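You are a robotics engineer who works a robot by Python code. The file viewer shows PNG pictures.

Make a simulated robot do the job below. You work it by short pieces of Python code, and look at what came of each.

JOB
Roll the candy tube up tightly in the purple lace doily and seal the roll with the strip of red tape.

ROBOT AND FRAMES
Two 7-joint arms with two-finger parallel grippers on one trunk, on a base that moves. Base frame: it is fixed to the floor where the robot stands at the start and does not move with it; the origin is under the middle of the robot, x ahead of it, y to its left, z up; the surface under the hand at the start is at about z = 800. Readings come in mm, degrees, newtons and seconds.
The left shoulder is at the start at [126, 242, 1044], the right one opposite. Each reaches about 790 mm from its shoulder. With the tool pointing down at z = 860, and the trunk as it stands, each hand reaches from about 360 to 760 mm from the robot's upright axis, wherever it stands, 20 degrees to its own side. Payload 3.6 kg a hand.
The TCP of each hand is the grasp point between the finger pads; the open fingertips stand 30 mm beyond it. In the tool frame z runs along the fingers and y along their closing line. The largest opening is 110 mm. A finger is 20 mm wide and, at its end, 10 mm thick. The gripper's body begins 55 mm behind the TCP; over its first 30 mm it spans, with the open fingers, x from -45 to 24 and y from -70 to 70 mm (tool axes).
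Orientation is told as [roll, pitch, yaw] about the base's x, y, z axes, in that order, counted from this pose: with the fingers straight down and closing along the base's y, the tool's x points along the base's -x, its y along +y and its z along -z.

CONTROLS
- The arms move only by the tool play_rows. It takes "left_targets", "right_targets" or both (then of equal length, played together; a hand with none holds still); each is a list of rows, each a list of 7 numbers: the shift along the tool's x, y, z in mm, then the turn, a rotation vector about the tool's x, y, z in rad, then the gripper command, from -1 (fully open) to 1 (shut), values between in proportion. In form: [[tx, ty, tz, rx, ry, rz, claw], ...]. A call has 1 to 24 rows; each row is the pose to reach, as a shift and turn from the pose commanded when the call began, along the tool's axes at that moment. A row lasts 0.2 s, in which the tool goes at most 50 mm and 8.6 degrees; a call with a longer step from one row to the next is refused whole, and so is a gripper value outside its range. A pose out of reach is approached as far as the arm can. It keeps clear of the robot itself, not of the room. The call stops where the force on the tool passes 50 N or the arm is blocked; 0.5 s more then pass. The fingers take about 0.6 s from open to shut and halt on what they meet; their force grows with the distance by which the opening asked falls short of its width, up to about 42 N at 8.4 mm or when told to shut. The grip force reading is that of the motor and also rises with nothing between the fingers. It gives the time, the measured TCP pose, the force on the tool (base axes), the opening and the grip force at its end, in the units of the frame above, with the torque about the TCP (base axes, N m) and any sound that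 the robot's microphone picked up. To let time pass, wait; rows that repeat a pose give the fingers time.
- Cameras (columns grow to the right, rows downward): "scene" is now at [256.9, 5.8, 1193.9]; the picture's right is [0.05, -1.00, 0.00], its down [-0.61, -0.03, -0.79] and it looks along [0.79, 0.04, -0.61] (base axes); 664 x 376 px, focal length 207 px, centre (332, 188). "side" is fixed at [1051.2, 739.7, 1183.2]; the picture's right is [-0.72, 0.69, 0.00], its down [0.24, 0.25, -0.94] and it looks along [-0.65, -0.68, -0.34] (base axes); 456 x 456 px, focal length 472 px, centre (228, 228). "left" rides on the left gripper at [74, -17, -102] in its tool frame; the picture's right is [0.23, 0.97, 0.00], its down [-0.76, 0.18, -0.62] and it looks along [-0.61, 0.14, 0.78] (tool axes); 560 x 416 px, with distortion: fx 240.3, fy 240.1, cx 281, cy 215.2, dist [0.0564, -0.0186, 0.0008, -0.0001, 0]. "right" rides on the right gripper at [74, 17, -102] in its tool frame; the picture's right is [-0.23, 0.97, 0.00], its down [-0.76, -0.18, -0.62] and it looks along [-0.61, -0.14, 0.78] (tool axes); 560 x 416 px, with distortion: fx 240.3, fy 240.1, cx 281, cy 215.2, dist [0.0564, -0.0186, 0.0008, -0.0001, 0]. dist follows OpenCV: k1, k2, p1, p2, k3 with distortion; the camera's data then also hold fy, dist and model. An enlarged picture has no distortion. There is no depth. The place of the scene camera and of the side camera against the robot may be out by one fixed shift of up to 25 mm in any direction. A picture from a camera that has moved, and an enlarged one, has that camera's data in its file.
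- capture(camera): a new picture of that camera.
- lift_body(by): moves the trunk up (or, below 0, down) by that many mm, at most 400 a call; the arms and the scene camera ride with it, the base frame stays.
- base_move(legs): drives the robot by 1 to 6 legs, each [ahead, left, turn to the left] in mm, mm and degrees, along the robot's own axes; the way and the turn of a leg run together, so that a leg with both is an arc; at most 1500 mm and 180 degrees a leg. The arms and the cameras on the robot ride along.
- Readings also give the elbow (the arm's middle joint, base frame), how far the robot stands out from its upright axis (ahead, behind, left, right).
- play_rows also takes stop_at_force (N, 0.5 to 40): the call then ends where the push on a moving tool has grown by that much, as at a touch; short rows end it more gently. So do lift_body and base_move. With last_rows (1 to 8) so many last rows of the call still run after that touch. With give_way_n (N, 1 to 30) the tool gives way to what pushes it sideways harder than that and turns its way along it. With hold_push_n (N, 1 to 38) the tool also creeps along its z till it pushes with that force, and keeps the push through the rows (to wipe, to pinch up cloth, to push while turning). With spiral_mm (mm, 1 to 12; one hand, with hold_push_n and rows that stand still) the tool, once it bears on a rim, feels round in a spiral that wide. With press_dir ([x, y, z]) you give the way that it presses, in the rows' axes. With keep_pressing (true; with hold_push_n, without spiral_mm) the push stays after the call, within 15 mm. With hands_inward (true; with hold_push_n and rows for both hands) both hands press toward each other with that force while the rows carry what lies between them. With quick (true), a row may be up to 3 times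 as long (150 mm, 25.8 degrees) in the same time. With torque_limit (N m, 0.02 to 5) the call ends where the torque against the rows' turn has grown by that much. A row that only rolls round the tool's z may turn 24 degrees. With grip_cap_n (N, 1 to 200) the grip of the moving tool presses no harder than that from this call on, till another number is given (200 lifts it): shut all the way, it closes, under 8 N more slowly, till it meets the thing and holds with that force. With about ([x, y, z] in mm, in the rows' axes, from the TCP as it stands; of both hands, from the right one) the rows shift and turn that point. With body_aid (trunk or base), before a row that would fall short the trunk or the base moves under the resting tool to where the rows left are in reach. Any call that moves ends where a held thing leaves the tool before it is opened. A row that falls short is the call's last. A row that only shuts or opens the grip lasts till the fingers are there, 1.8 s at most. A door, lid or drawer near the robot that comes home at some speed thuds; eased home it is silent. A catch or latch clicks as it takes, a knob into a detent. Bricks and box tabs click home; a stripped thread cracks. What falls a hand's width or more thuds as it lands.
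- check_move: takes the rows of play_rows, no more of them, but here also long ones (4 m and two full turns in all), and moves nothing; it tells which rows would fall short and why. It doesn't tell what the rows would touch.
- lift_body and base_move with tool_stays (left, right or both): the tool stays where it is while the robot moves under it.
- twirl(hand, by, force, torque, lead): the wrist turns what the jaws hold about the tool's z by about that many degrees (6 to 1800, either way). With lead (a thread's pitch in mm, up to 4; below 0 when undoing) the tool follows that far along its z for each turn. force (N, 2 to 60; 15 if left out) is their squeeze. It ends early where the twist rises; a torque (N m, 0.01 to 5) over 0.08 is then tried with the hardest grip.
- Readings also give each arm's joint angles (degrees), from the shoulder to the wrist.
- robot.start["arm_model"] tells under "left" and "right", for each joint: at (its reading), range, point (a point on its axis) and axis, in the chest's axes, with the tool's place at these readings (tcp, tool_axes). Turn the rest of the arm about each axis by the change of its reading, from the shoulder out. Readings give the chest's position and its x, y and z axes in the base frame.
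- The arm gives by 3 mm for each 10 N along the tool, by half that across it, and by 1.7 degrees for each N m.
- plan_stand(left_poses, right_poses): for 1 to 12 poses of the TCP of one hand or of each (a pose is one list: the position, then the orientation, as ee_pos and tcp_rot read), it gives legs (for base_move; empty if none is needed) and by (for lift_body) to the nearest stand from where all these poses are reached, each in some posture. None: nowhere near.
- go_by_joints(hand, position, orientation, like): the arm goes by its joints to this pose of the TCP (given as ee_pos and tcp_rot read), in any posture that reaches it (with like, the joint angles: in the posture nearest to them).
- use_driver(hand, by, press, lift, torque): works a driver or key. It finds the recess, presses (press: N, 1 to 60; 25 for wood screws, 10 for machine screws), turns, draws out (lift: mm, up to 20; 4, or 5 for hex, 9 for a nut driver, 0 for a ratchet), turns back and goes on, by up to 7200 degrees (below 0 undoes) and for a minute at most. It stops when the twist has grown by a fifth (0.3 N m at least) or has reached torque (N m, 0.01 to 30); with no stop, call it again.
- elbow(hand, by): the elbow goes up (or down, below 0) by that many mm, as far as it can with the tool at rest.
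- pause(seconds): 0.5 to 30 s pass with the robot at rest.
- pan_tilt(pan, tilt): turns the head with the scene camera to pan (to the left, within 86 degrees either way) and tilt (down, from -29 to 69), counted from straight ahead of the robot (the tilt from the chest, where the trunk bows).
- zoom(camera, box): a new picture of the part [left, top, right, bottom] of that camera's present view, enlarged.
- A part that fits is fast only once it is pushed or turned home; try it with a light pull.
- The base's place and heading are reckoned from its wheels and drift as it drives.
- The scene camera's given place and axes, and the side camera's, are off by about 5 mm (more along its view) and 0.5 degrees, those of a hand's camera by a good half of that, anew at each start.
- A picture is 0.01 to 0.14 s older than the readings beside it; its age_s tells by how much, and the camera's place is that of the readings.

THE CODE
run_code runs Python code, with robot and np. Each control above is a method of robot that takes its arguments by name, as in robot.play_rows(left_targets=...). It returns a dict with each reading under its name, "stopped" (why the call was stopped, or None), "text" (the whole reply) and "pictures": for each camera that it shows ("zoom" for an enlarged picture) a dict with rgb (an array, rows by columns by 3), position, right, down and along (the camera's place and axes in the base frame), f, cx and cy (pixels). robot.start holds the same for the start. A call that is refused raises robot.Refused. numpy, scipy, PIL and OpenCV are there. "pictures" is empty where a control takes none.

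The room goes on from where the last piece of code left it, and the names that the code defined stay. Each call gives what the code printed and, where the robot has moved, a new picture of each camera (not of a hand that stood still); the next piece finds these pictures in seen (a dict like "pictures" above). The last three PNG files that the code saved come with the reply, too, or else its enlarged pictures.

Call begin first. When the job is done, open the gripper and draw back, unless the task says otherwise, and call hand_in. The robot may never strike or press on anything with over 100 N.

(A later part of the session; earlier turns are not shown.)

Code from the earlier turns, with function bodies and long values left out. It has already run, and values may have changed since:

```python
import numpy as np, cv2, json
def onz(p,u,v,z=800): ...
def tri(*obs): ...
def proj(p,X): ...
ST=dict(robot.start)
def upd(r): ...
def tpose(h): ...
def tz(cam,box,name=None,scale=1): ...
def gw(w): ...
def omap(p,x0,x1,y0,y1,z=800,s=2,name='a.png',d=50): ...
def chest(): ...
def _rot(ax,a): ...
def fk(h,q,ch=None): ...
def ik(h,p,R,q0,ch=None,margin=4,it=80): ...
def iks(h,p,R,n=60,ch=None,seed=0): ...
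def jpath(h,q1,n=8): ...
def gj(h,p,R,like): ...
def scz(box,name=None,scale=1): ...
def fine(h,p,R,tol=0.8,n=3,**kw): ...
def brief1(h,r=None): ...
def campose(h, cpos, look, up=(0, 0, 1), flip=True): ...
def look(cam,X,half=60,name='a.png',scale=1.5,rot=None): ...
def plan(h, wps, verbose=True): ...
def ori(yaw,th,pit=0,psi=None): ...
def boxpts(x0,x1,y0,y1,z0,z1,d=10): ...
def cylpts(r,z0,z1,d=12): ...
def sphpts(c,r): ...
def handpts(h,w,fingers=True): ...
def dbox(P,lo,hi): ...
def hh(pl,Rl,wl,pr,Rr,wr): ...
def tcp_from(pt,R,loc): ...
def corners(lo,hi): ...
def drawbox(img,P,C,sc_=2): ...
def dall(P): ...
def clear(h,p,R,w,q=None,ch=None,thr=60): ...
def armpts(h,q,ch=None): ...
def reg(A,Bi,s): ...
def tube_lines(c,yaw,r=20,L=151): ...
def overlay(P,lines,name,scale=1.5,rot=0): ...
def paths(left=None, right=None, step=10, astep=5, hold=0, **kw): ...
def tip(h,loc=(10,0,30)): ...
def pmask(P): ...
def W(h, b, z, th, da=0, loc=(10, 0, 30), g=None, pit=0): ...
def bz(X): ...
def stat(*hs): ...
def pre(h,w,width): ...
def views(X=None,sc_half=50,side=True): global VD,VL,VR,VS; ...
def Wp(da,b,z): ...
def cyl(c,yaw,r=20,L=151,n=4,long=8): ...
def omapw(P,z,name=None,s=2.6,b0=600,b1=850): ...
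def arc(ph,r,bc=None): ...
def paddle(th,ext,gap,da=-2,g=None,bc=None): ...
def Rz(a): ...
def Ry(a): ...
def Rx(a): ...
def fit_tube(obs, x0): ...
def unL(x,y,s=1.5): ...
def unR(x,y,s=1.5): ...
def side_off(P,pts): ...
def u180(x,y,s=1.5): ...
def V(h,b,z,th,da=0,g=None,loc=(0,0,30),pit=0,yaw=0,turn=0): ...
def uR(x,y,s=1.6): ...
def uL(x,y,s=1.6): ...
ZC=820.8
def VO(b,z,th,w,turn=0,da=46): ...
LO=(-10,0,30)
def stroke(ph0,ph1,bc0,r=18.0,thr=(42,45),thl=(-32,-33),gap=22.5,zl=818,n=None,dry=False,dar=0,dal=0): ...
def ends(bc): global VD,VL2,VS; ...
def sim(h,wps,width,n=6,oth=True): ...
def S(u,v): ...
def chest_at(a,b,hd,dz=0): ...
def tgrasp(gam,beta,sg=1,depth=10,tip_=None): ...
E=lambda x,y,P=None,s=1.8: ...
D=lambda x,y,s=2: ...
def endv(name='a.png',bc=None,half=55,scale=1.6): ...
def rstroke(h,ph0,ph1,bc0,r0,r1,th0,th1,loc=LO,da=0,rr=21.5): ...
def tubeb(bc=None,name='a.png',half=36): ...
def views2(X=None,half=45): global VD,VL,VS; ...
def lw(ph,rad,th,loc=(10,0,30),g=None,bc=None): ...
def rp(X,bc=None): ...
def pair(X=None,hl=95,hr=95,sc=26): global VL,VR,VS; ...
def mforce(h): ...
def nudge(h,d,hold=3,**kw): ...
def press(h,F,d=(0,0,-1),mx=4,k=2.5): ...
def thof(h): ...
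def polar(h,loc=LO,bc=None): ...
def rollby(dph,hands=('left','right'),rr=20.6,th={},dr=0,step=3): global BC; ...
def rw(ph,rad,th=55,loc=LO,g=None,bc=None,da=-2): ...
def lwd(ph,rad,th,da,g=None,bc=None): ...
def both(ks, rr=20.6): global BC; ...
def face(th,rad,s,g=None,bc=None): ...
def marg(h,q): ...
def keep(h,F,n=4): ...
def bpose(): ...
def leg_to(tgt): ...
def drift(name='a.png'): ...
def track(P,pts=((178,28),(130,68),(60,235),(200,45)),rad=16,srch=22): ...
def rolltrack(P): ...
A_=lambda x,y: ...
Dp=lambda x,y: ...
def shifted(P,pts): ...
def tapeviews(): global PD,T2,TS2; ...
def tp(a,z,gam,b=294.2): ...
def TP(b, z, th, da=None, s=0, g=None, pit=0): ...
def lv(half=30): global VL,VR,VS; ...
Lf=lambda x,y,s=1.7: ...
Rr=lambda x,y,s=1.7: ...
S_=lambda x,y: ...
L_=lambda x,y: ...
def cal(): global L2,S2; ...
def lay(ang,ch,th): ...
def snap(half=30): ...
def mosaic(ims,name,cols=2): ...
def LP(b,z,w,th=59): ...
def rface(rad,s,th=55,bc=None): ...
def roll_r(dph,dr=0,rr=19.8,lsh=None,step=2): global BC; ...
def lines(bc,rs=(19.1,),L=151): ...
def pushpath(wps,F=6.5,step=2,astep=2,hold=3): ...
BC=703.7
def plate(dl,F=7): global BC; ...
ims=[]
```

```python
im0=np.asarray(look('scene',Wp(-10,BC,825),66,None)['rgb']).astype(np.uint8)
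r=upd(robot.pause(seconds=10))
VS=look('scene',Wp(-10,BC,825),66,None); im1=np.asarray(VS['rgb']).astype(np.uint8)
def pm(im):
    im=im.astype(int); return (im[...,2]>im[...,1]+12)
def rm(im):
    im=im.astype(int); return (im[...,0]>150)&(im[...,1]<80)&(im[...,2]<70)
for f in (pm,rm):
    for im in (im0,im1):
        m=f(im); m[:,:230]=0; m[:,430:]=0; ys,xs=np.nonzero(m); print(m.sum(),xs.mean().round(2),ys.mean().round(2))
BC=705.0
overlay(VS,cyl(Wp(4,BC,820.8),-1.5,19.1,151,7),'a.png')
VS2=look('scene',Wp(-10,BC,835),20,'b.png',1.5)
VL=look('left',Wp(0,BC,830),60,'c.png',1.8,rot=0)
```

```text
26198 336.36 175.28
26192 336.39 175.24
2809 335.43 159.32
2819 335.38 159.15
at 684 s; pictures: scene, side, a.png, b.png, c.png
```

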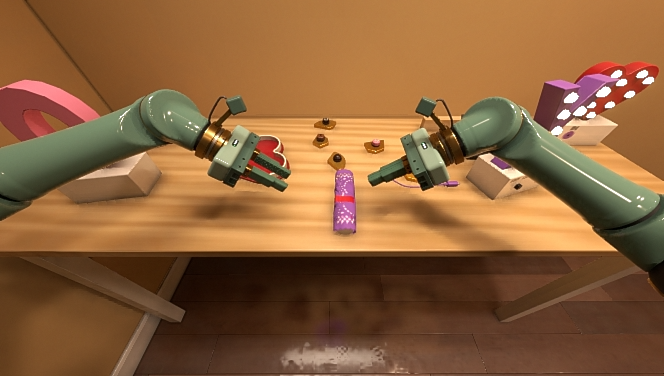

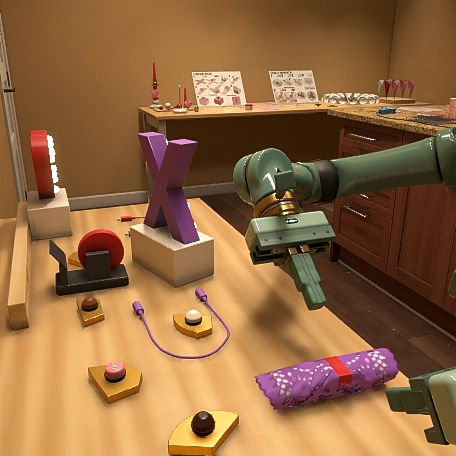

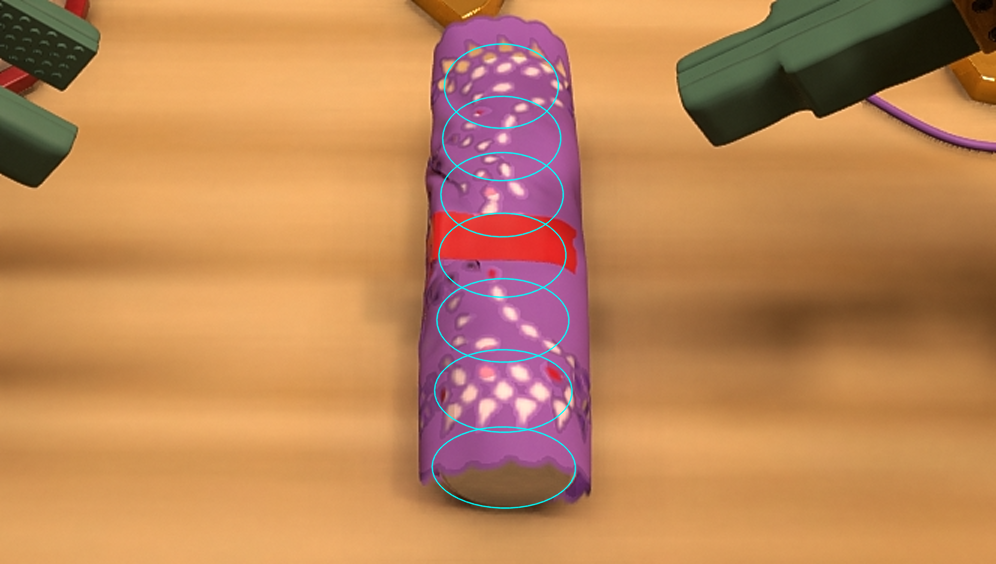

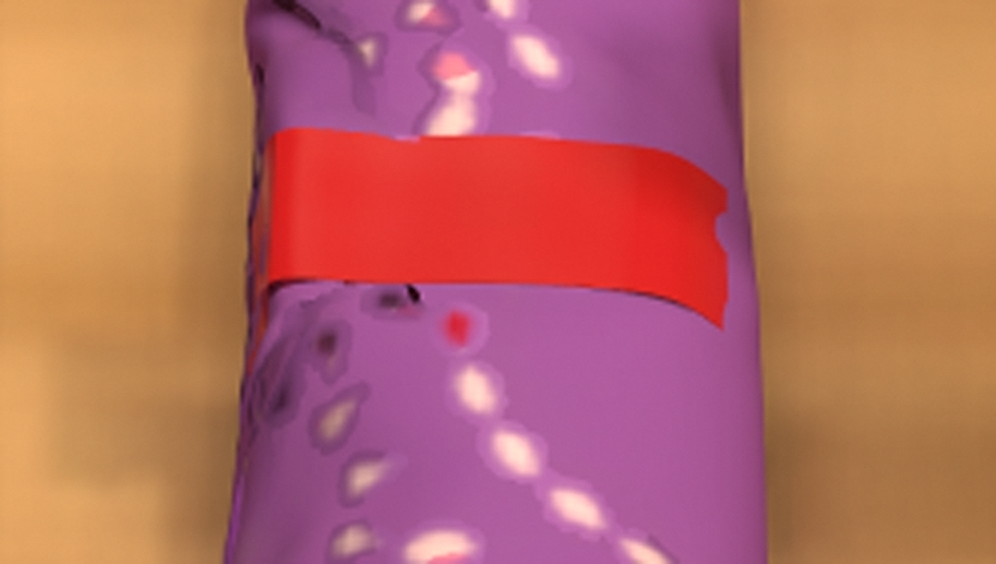

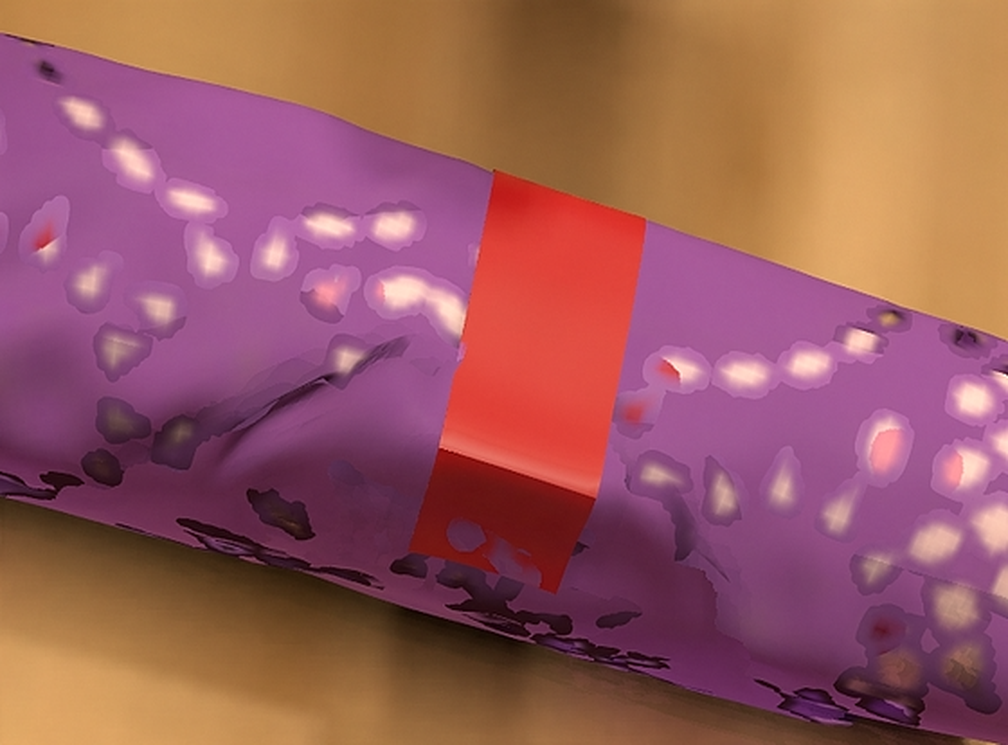

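```python
for uv in [(500,137),(500,283),(272,131),(268,283)]: print(bz(onz(VS2,uv[0]/1.5,uv[1]/1.5,844)).round(1))
for ul,us in [((440,449),(272,133)),((597,497),(268,283))]:
    x,e=tri((VL,ul[0]/1.8,ul[1]/1.8),(VS2,us[0]/1.5,us[1]/1.5)); q=bz(x); print('ridge',q.round(1),e,np.hypot(q[1]-BC,q[2]-ZC).round(1))
def plate_wp(rad,s,th=75,da=-2.0):
    b,z=arc(270-th,rad); return W('right',b,z,th,da,(-10,0,30-s))
wps=[W('right',690,875,70,-2,LO),plate_wp(36,33),plate_wp(29,33)]
sim('right',wps+[plate_wp(20,33)],1)
r=paths(right=wps[:2],step=7,astep=4,hold=1); r=paths(right=wps[2:],step=2,hold=3); stat('right'); print(mforce('right'))
VS2=look('scene',Wp(-10,BC,835),30,'b.png',1.4)
VL=look('left',Wp(0,BC,830),90,'c.png',1.8,rot=0)
```

```text
[ -0.5 705.  844. ]
[-18.  705.5 844. ]
[ -0.1 725.7 844. ]
[-18.4 725.9 844. ]
ridge [  5.7 725.3 838.2] [0.6, 0.6] 26.7
ridge [-12.1 725.5 837.4] [0.5, 0.5] 26.4
[388. 665. 895.] [ 70.  41. -50.  98. -81.  67. -74.] err 0.0 hh 123 {}
[388. 720. 864.] [ 65.  33. -51.  94. -82.  60. -76.] err 0.001 hh 74 {'tab': 36, 'armtab': 36}
[388. 718. 858.] [ 65.  33. -51.  94. -81.  60. -77.] err 0.0 hh 75 {'tab': 29, 'armtab': 32}
[388. 716. 849.] [ 64.  33. -51.  93. -81.  60. -79.] err 0.0 hh 80 {'tab': 20, 'armtab': 27, 'cable': 34}
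t 688.6 stop None
 right: +x corner=[ -1.8 750.7 862.3] -x corner=[ -1.9 745.5 842.9] th=75.1 F=[-0.3  0.4 -0.5] w=0.2 gf=26.4 q=[ 65  33 -51  94 -82  60 -76] {}
 hands apart 77
[ 0.1 -0.3 -0.3]
at 689 s; pictures: scene, right, side, b.png, c.png
```

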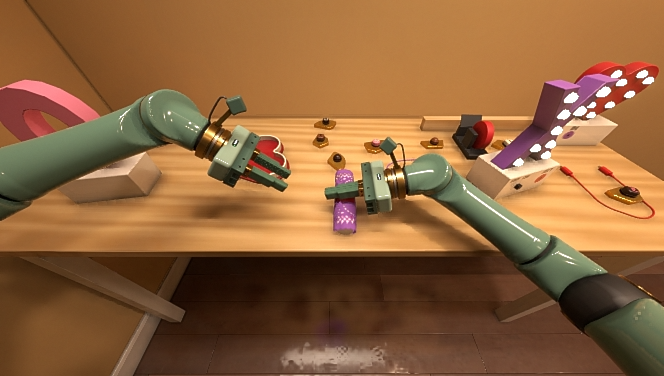

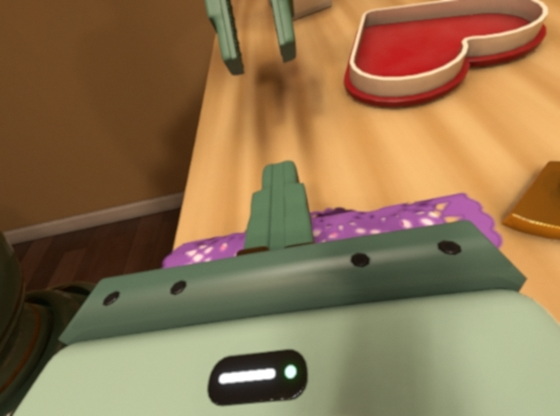

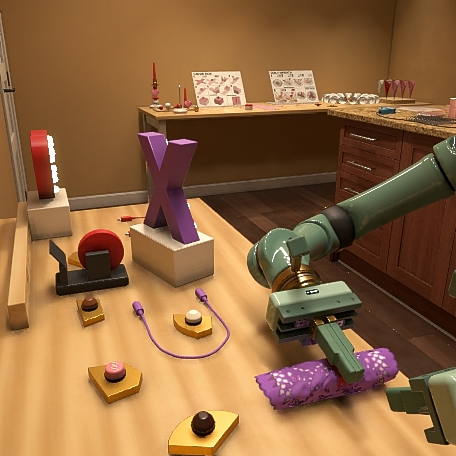

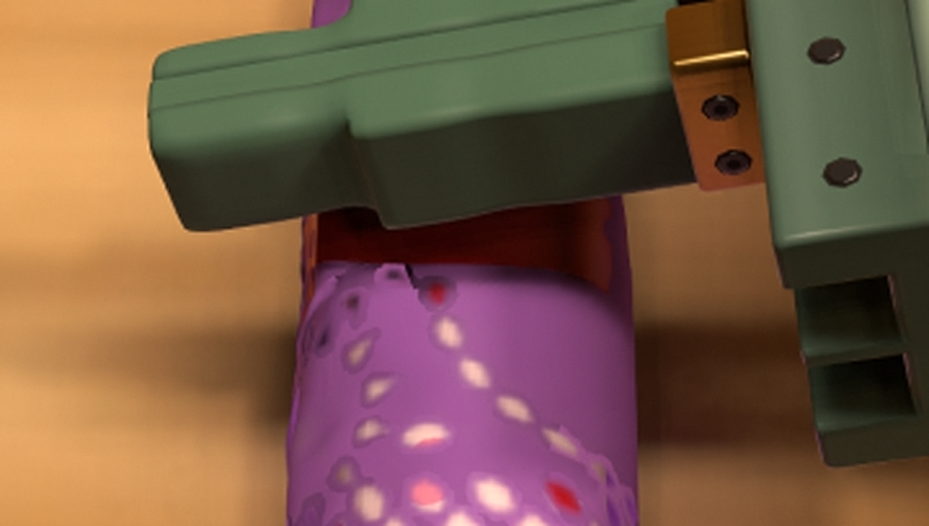

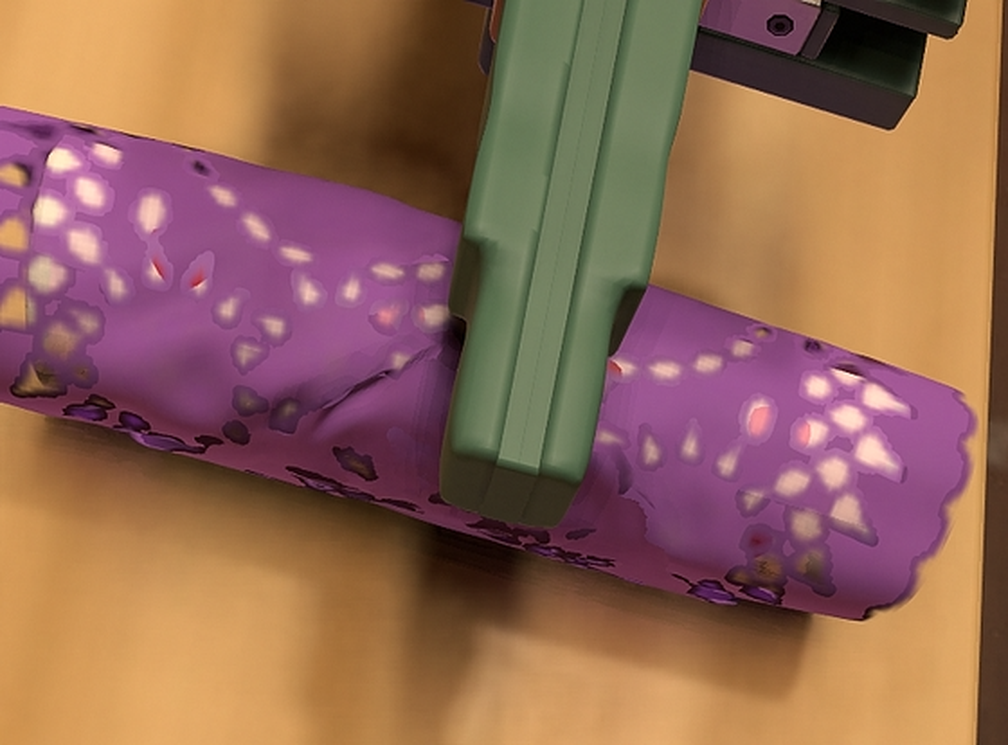

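```python
r=paths(right=[plate_wp(22.5,33,da=-2.5)],step=1.2,hold=3); print(mforce('right'))
r=pushpath([(None,None,None)],F=7,hold=7); print(mforce('right'),bz(tip('right',LO)).round(1))
ims=[np.asarray(look('scene',Wp(-10,BC,835),28,None)['rgb']).astype(np.uint8)]
for k in range(3):
    plate(-9.5,F=8.5)
    ims.append(np.asarray(look('scene',Wp(-10,BC,835),28,None)['rgb']).astype(np.uint8))
mosaic(ims,'b.png',2)
P=tubeb(BC,'c.png')
VL=look('left',Wp(0,BC,825),100,'a.png',1.8,rot=0)
stat('right')
```

```text
[0.1 0.2 0.1]
[0.2 0.6 5.8] [ -2.1 742.8 831.7]
BC 695.5 None [ -3.4 724.4 833.3] [-0.2  2.4  8.7] th 75.1
BC 686.0 None [ -3.1 703.4 835.1] [-0.1  0.4  8.8] th 75.1
BC 676.5 None [ -4.1 686.1 836.5] [-0.6  1.6  7.9] th 75.3
t 701.1 stop None
 right: +x corner=[ -4.1 691.2 855.9] -x corner=[ -4.1 686.1 836.5] th=75.3 F=[-0.5  1.1  7.3] w=0.2 gf=26.0 q=[ 62  40 -48  94 -76  66 -85] {'cable': 24, 'tab': 24}
 hands apart 135
at 701 s; pictures: scene, right, side, b.png, c.png, a.png
```

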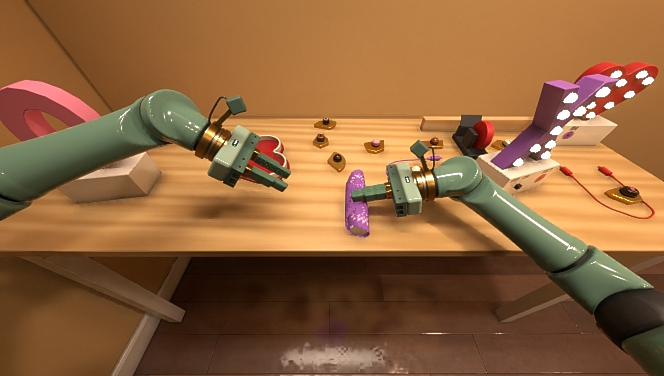

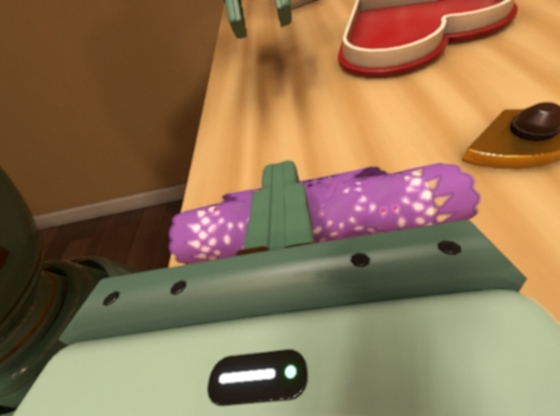

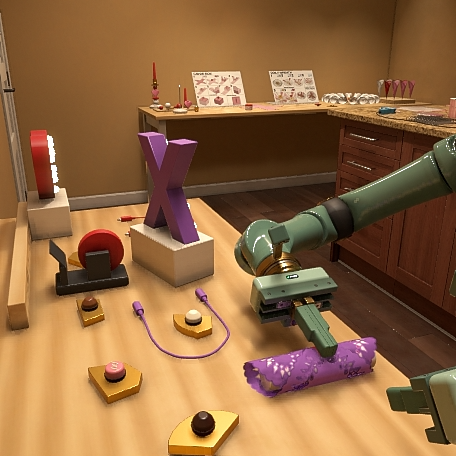

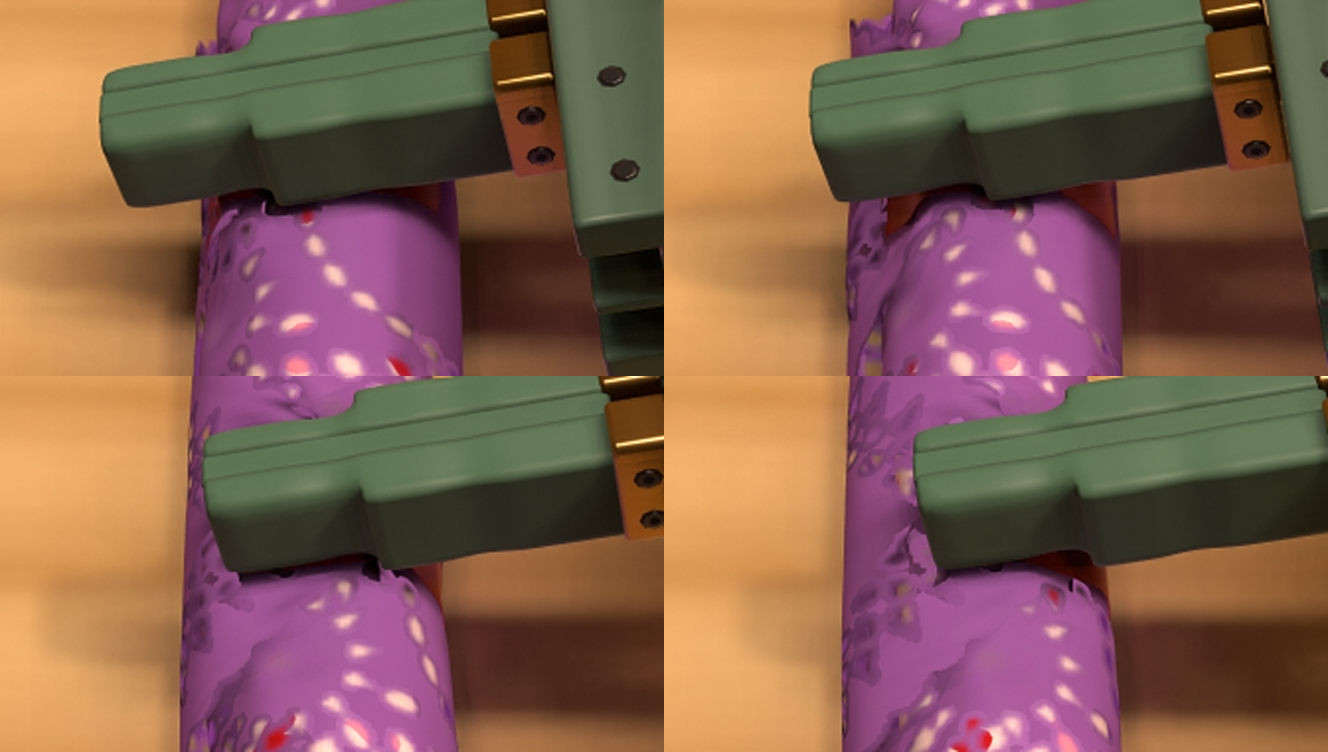

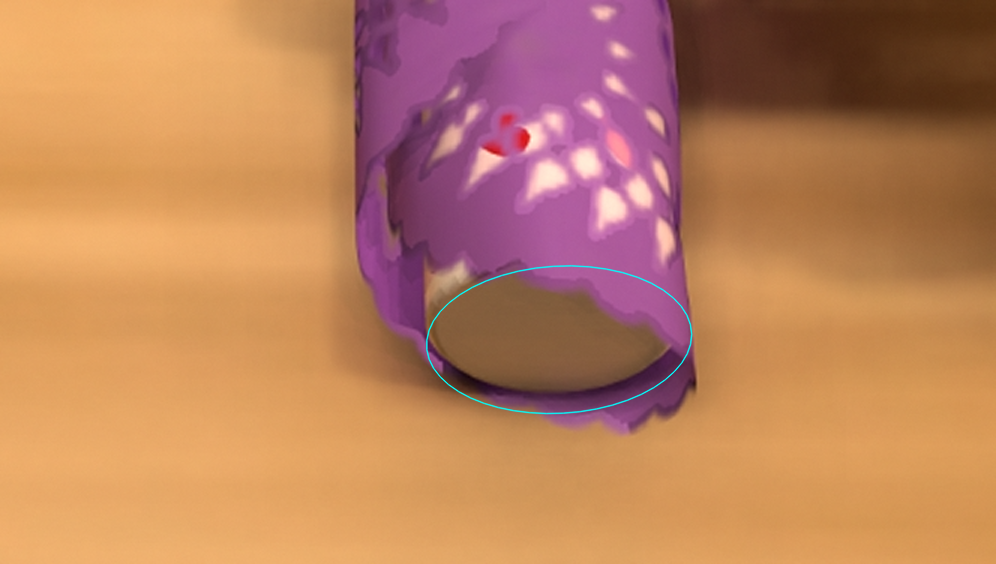

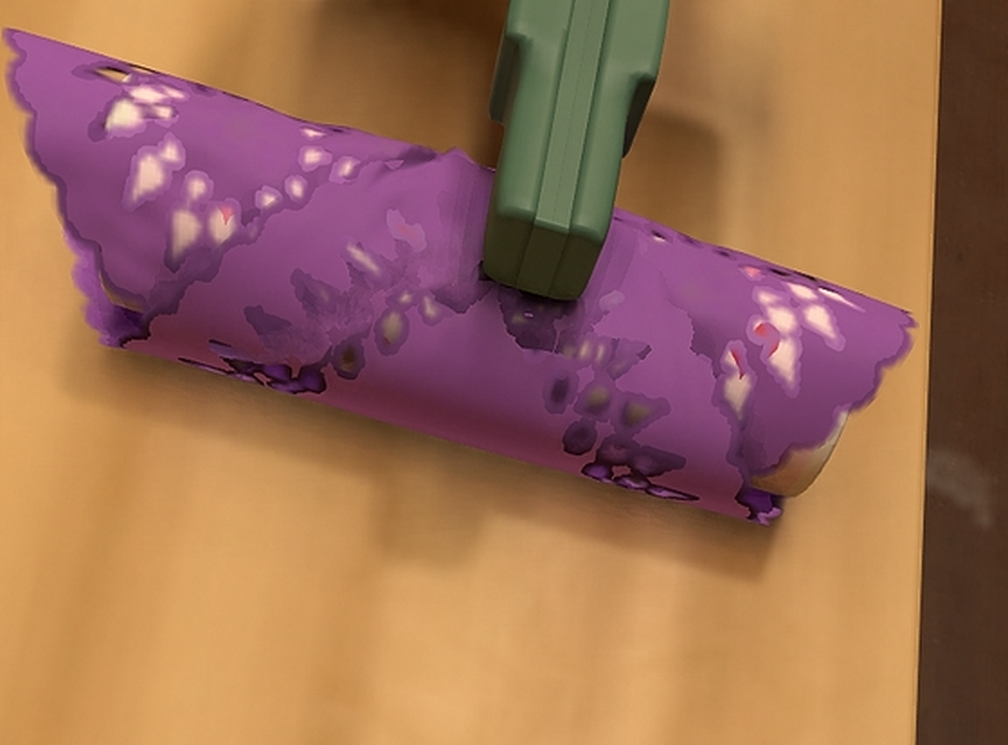

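```python
for k in range(2): plate(12,F=4.5)
for dz in (2,2.5,4):
    nudge('right',[0,0,dz],hold=3); print(bz(tip('right',LO)).round(1),mforce('right'))
p,R=tpose('right')
r=paths(right=[(p+np.array([0,0,14.]),R,None),W('right',690,875,68,-2,LO),W('right',640,895,52,-2,LO)],step=5,astep=3,hold=3)
stat('right')
VS=look('scene',Wp(-10,BC,825),66,None); overlay(VS,cyl(Wp(4,BC,820.8),-1.0,19.1,151,7),'a.png')
VL=look('left',Wp(0,BC,825),110,'b.png',1.8,rot=0)
VD=tz('side',[245,320,405,430],'c.png',2.0)
```

```text
BC 688.5 None [ -2.  710.1 835.7] [0.6 0.3 4.3] th 75.0
BC 700.5 None [ -2.  731.9 832.5] [0.5 0.1 4.5] th 74.9
[ -2.3 731.6 832.4] [0.6 0.1 2.6]
[ -4.4 732.  834.2] [0.3 0.2 0. ]
[ -4.  732.6 838.6] [ 0.3  0.1 -0. ]
t 717.1 stop None
 right: +x corner=[ -1.7 652.7 908.7] -x corner=[ -1.8 640.4 892.9] th=52.2 F=[ 0.6  0.5 -0.4] w=0.2 gf=26.7 q=[ 84  47 -58 100 -92  80 -66] {}
 hands apart 167
at 717 s; pictures: scene, right, side, a.png, b.png, c.png
```

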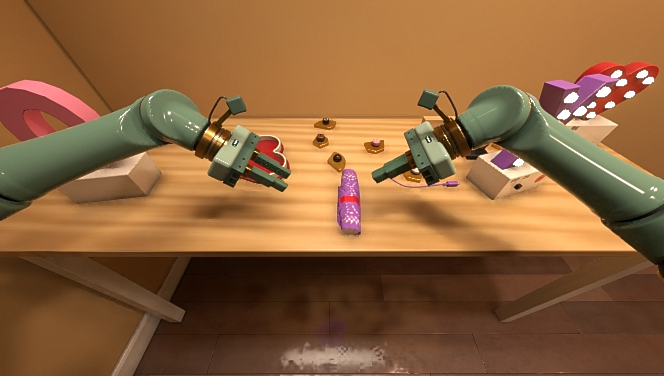

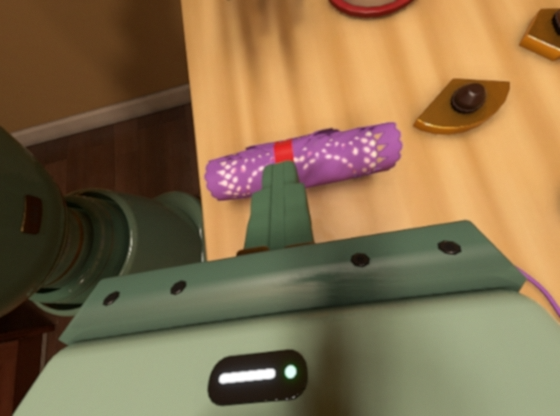

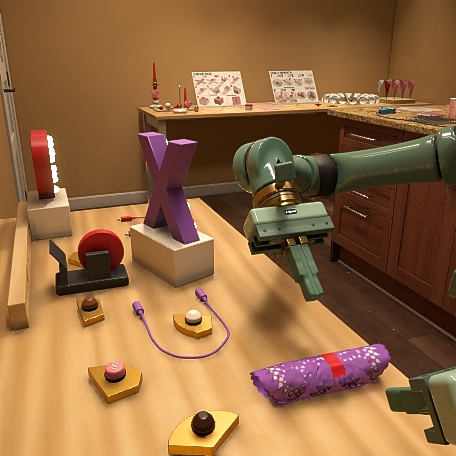

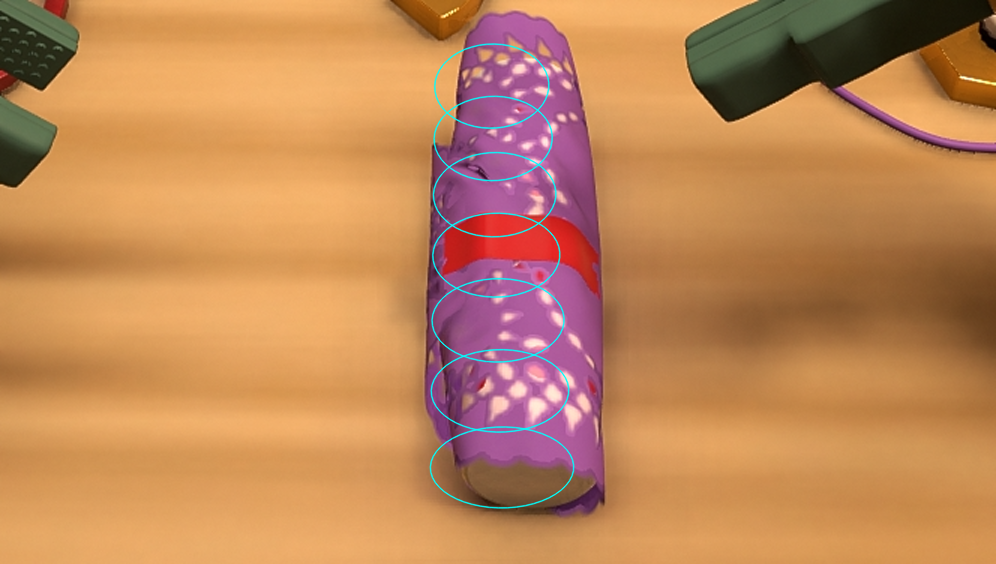

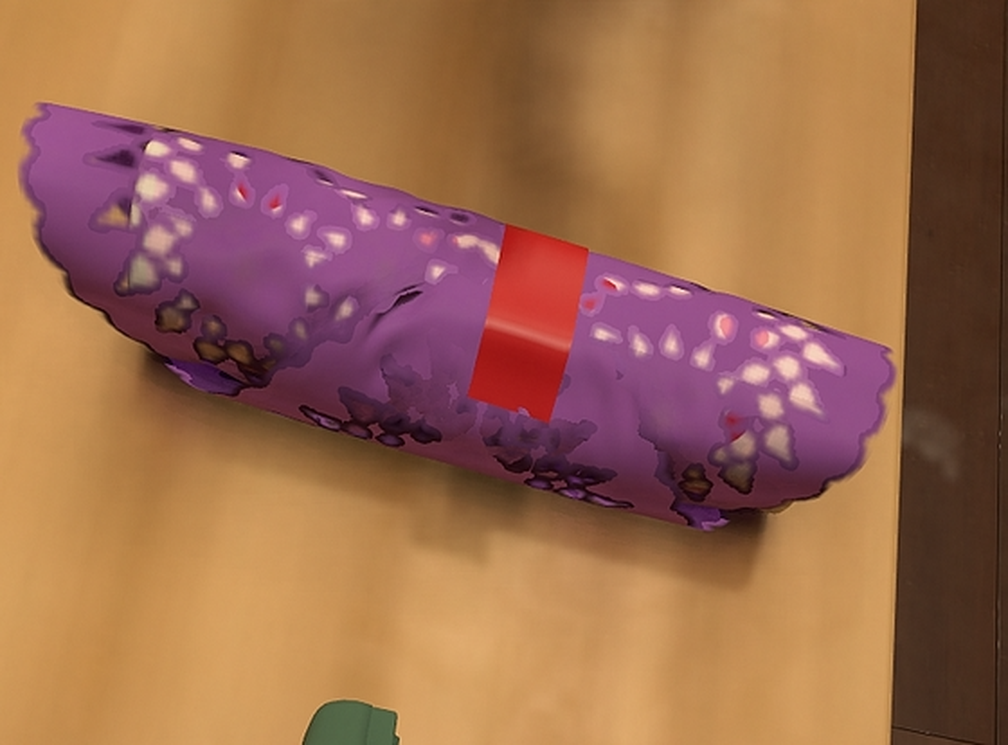

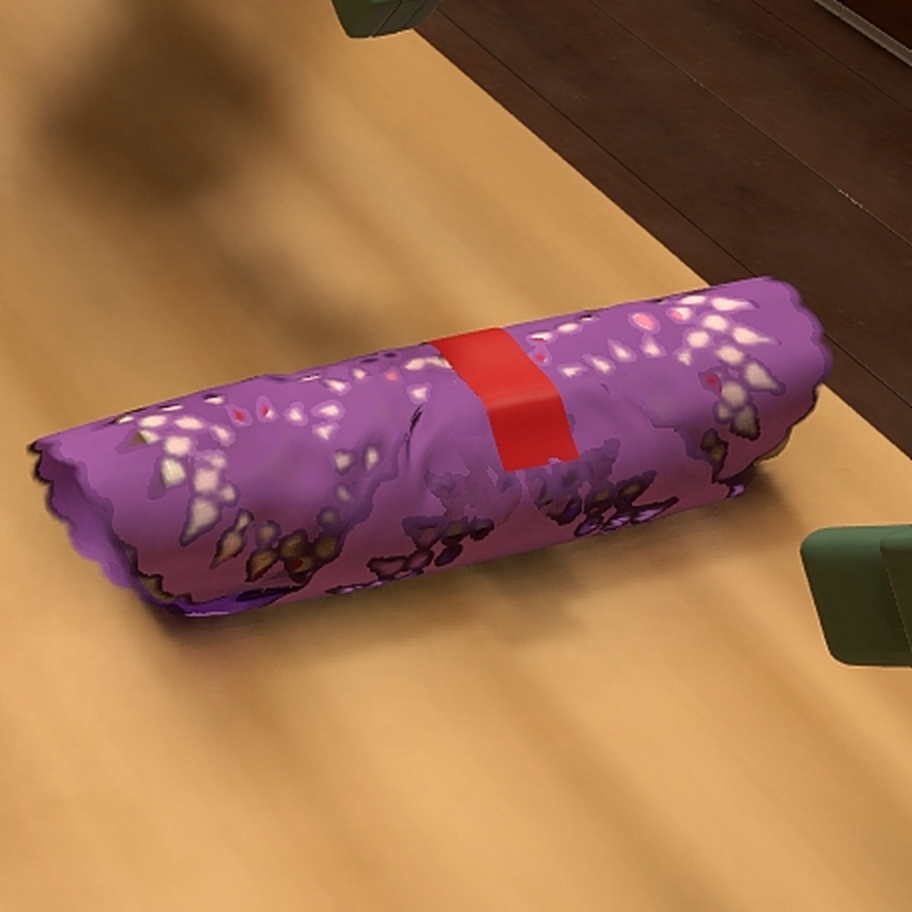

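```python
pl,Rl=tpose('left'); pr,Rr=tpose('right')
sim('left',[(pl+[0,0,8],Rl,None)],100); sim('right',[(pr+[0,0,8],Rr,None)],100)
r=paths(left=[(pl+[0,0,8],Rl,gw(95))],right=[(pr+[0,0,8],Rr,gw(95))],step=2,hold=8)
r=upd(robot.pause(seconds=4))
def widths(bc,das=(-50,-25,0,25,50)):
    out={}; ims=[]
    for cam,half in (('scene',66),('left',125),('right',150),('side',None)):
        P=look(cam,Wp(0,bc,822),half,None) if half else tz('side',[235,290,425,456])
        im=np.asarray(P['rgb']).astype(int); m=(im[...,2]>im[...,1]+4)|((im[...,0]>2.6*im[...,1])&(im[...,0]>90))
        row=[]
        for da in das:
            C=Wp(da,bc,820.8); v=C-P['position']; n=np.cross([1,0,0],v); n/=np.linalg.norm(n)
            if n[1]<0: n=-n
            ts=np.arange(-42,42,0.2); uv=np.round(proj(P,C+np.outer(ts,n))).astype(int)
            ok=(uv[:,0]>=0)&(uv[:,0]<m.shape[1])&(uv[:,1]>=0)&(uv[:,1]<m.shape[0]); mm=np.zeros(len(ts),bool); mm[ok]=m[uv[ok,1],uv[ok,0]]
            if mm.any():
                D=np.hypot(v[1],v[2]); f=lambda t:t/np.sqrt(1+(t/D)**2)
                row.append((round(f(ts[mm].min()),1),round(f(ts[mm].max()),1),round(f(ts[mm].max())-f(ts[mm].min()),1)))
        print(cam,'dir',round(np.degrees(np.arctan2(-n[1],-n[2]))%360),' '.join(f'{a:.1f}/{b:.1f}={c:.1f}' for a,b,c in row)); out[cam]=P
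    return out
BC=693.5
PW=widths(BC)
for c,nm,rot in (('scene','a.png',0),('left','b.png',0),('right','c.png',180)): overlay(PW[c],cyl(Wp(4,BC,820.8),-1.0,19.1,151,7),nm,rot=rot)
```

```text
[387. 849. 915.] [ 98.  48. -78.  98. -77.  69. -70.] err 0.0 hh 171 {}
[388. 623. 927.] [ 85.  47. -57. 100. -91.  80. -66.] err 0.0 hh 169 {}
scene dir 276 -20.4/27.9=48.3 -22.4/27.9=50.3 -23.9/26.9=50.9 -24.5/25.9=50.5 -24.1/25.7=49.9
left dir 311 -21.9/23.9=45.9 -22.5/24.9=47.4 -23.3/23.5=46.8 -23.9/22.9=46.8 -23.7/22.1=45.9
right dir 245 -23.9/20.5=44.4 -24.9/24.7=49.6 -26.3/22.5=48.8 -25.7/23.3=49.0 -25.9/21.7=47.6
side dir 318 -24.8/18.4=43.2 -26.4/18.6=45.0 -27.0/17.8=44.8 -27.6/16.8=44.4 -29.0/15.6=44.6
at 724 s; pictures: scene, right, left, side, a.png, b.png, c.png
```

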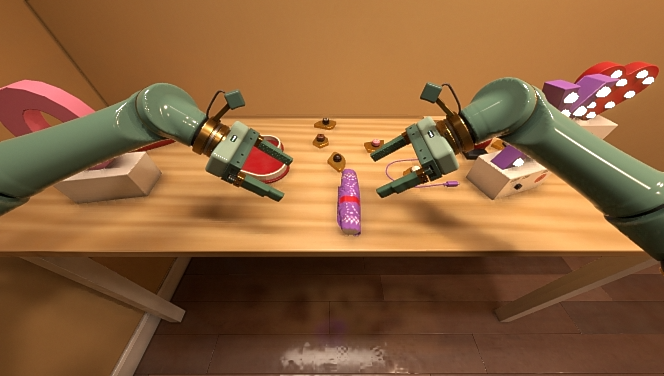

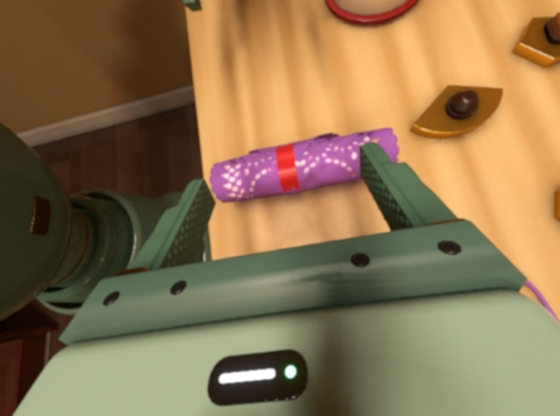

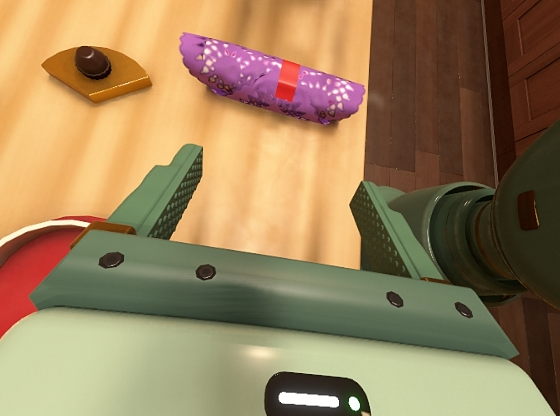

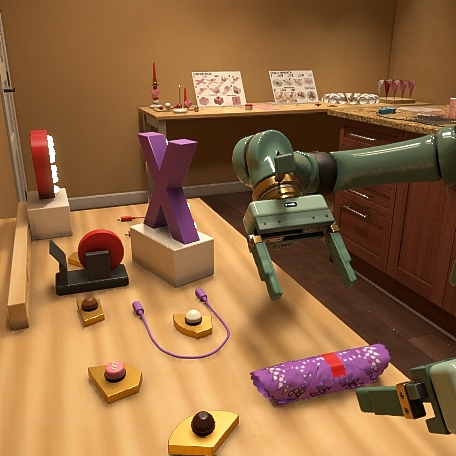

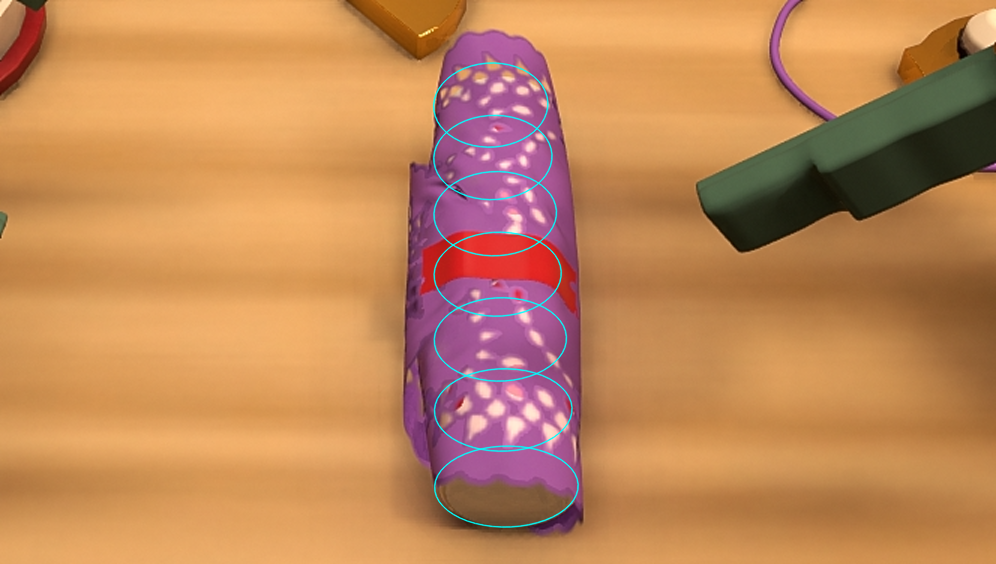

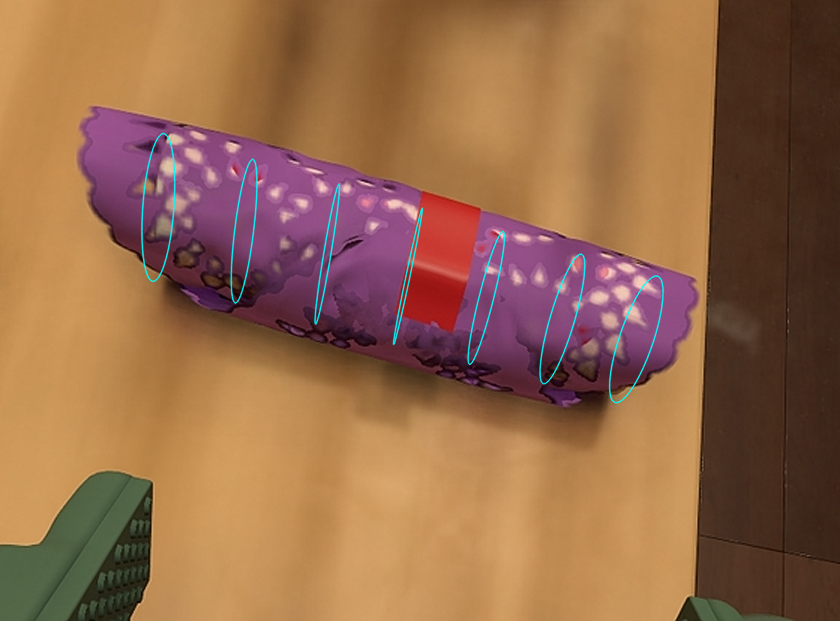

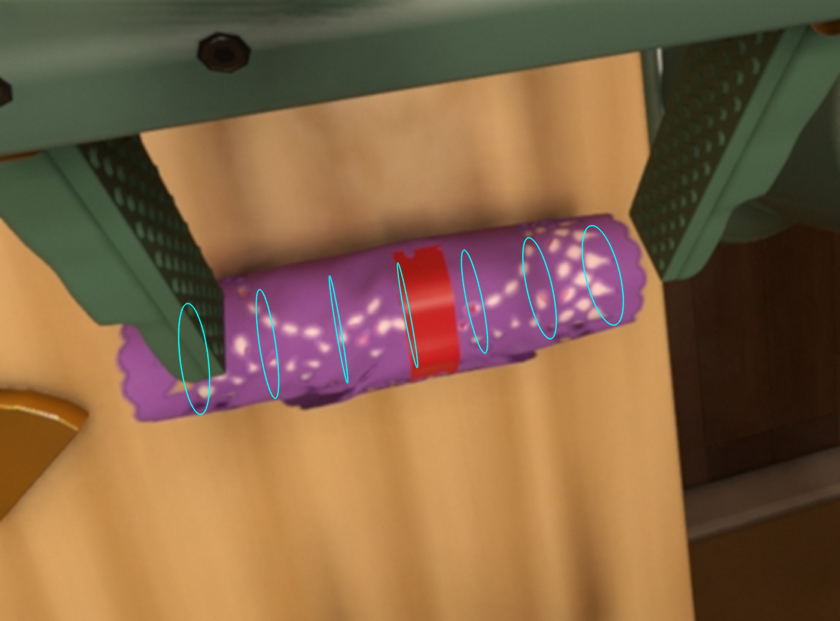

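```python
r=paths(right=[(None,None,1.0)],hold=10); print(ST['right_grip_width'])
pl,Rl=tpose('left')
wps=[W('right',675,872,68,-2,LO),plate_wp(34,8),plate_wp(23.5,8)]
sim('right',wps,1)
r=paths(right=wps[:2],step=7,astep=4,hold=1); r=paths(right=wps[2:],step=1.5,hold=3); print(mforce('right'))
r=pushpath([(None,None,None)],F=3,hold=7); print(mforce('right'),bz(tip('right',LO)).round(1))
for k in range(2): plate(11,F=3)
for dz in (1.5,2.5,4):
    nudge('right',[0,0,dz],hold=3); print(bz(tip('right',LO)).round(1),mforce('right'))
p,R=tpose('right')
r=paths(right=[(p+np.array([0,0,14.]),R,None),W('right',700,878,68,-2,LO),W('right',655,903,52,-2,LO)],step=5,astep=3,hold=1)
r=paths(right=[(None,None,gw(95))],hold=8); r=upd(robot.pause(seconds=3))
P=tubeb(BC,'b.png')
PW=widths(BC)
for c,nm,rot in (('scene','a.png',0),('left','c.png',0)): overlay(PW[c],cyl(Wp(4,BC,820.8),-1.0,19.1,151,7),nm,rot=rot)
```

```text
0.0
[388. 651. 893.] [ 70.  43. -51.  98. -81.  68. -75.] err 0.0 hh 140 {}
[388. 684. 869.] [ 65.  38. -49.  95. -78.  63. -80.] err 0.0 hh 113 {'cable': 39}
[388. 681. 859.] [ 63.  38. -49.  94. -78.  63. -82.] err 0.0 hh 114 {'cable': 30, 'tab': 30, 'armtab': 38}
[0.  0.3 0.3]
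[0.1 0.  0.4] [ -2.2 704.9 838.2]
BC 704.5 None [ -1.8 727.7 836. ] [0.5 0.7 2.9] th 75.1
BC 715.5 None [ -3.1 748.6 832.3] [-0.5 -0.6  2.6] th 75.0
[ -3.5 748.5 832.5] [ 0.1 -0.2  0.5]
[ -2.2 749.  837.6] [-0.2  0.1  0.2]
[ -1.9 748.1 840.1] [ 0.3  0.2 -0. ]
scene dir 272 -41.7/3.4=45.1 -41.7/2.4=44.1 -41.7/2.4=44.1 -41.7/0.8=42.5 -41.7/0.0=41.7
left dir 308 -38.2/4.4=42.6 -38.8/4.0=42.8 -39.0/3.4=42.4 -40.0/2.4=42.4 -40.7/1.0=41.7
right dir 244 -41.4/0.6=42.0 -41.4/4.4=45.8 -41.4/3.6=45.0 -41.4/3.4=44.8 -41.4/1.8=43.2
side dir 316 -40.5/-5.6=34.9 -41.1/0.8=41.9 -41.3/0.2=41.5 -41.5/-1.0=40.5 -41.9/-2.6=39.3
at 759 s; pictures: scene, right, side, b.png, a.png, c.png
```

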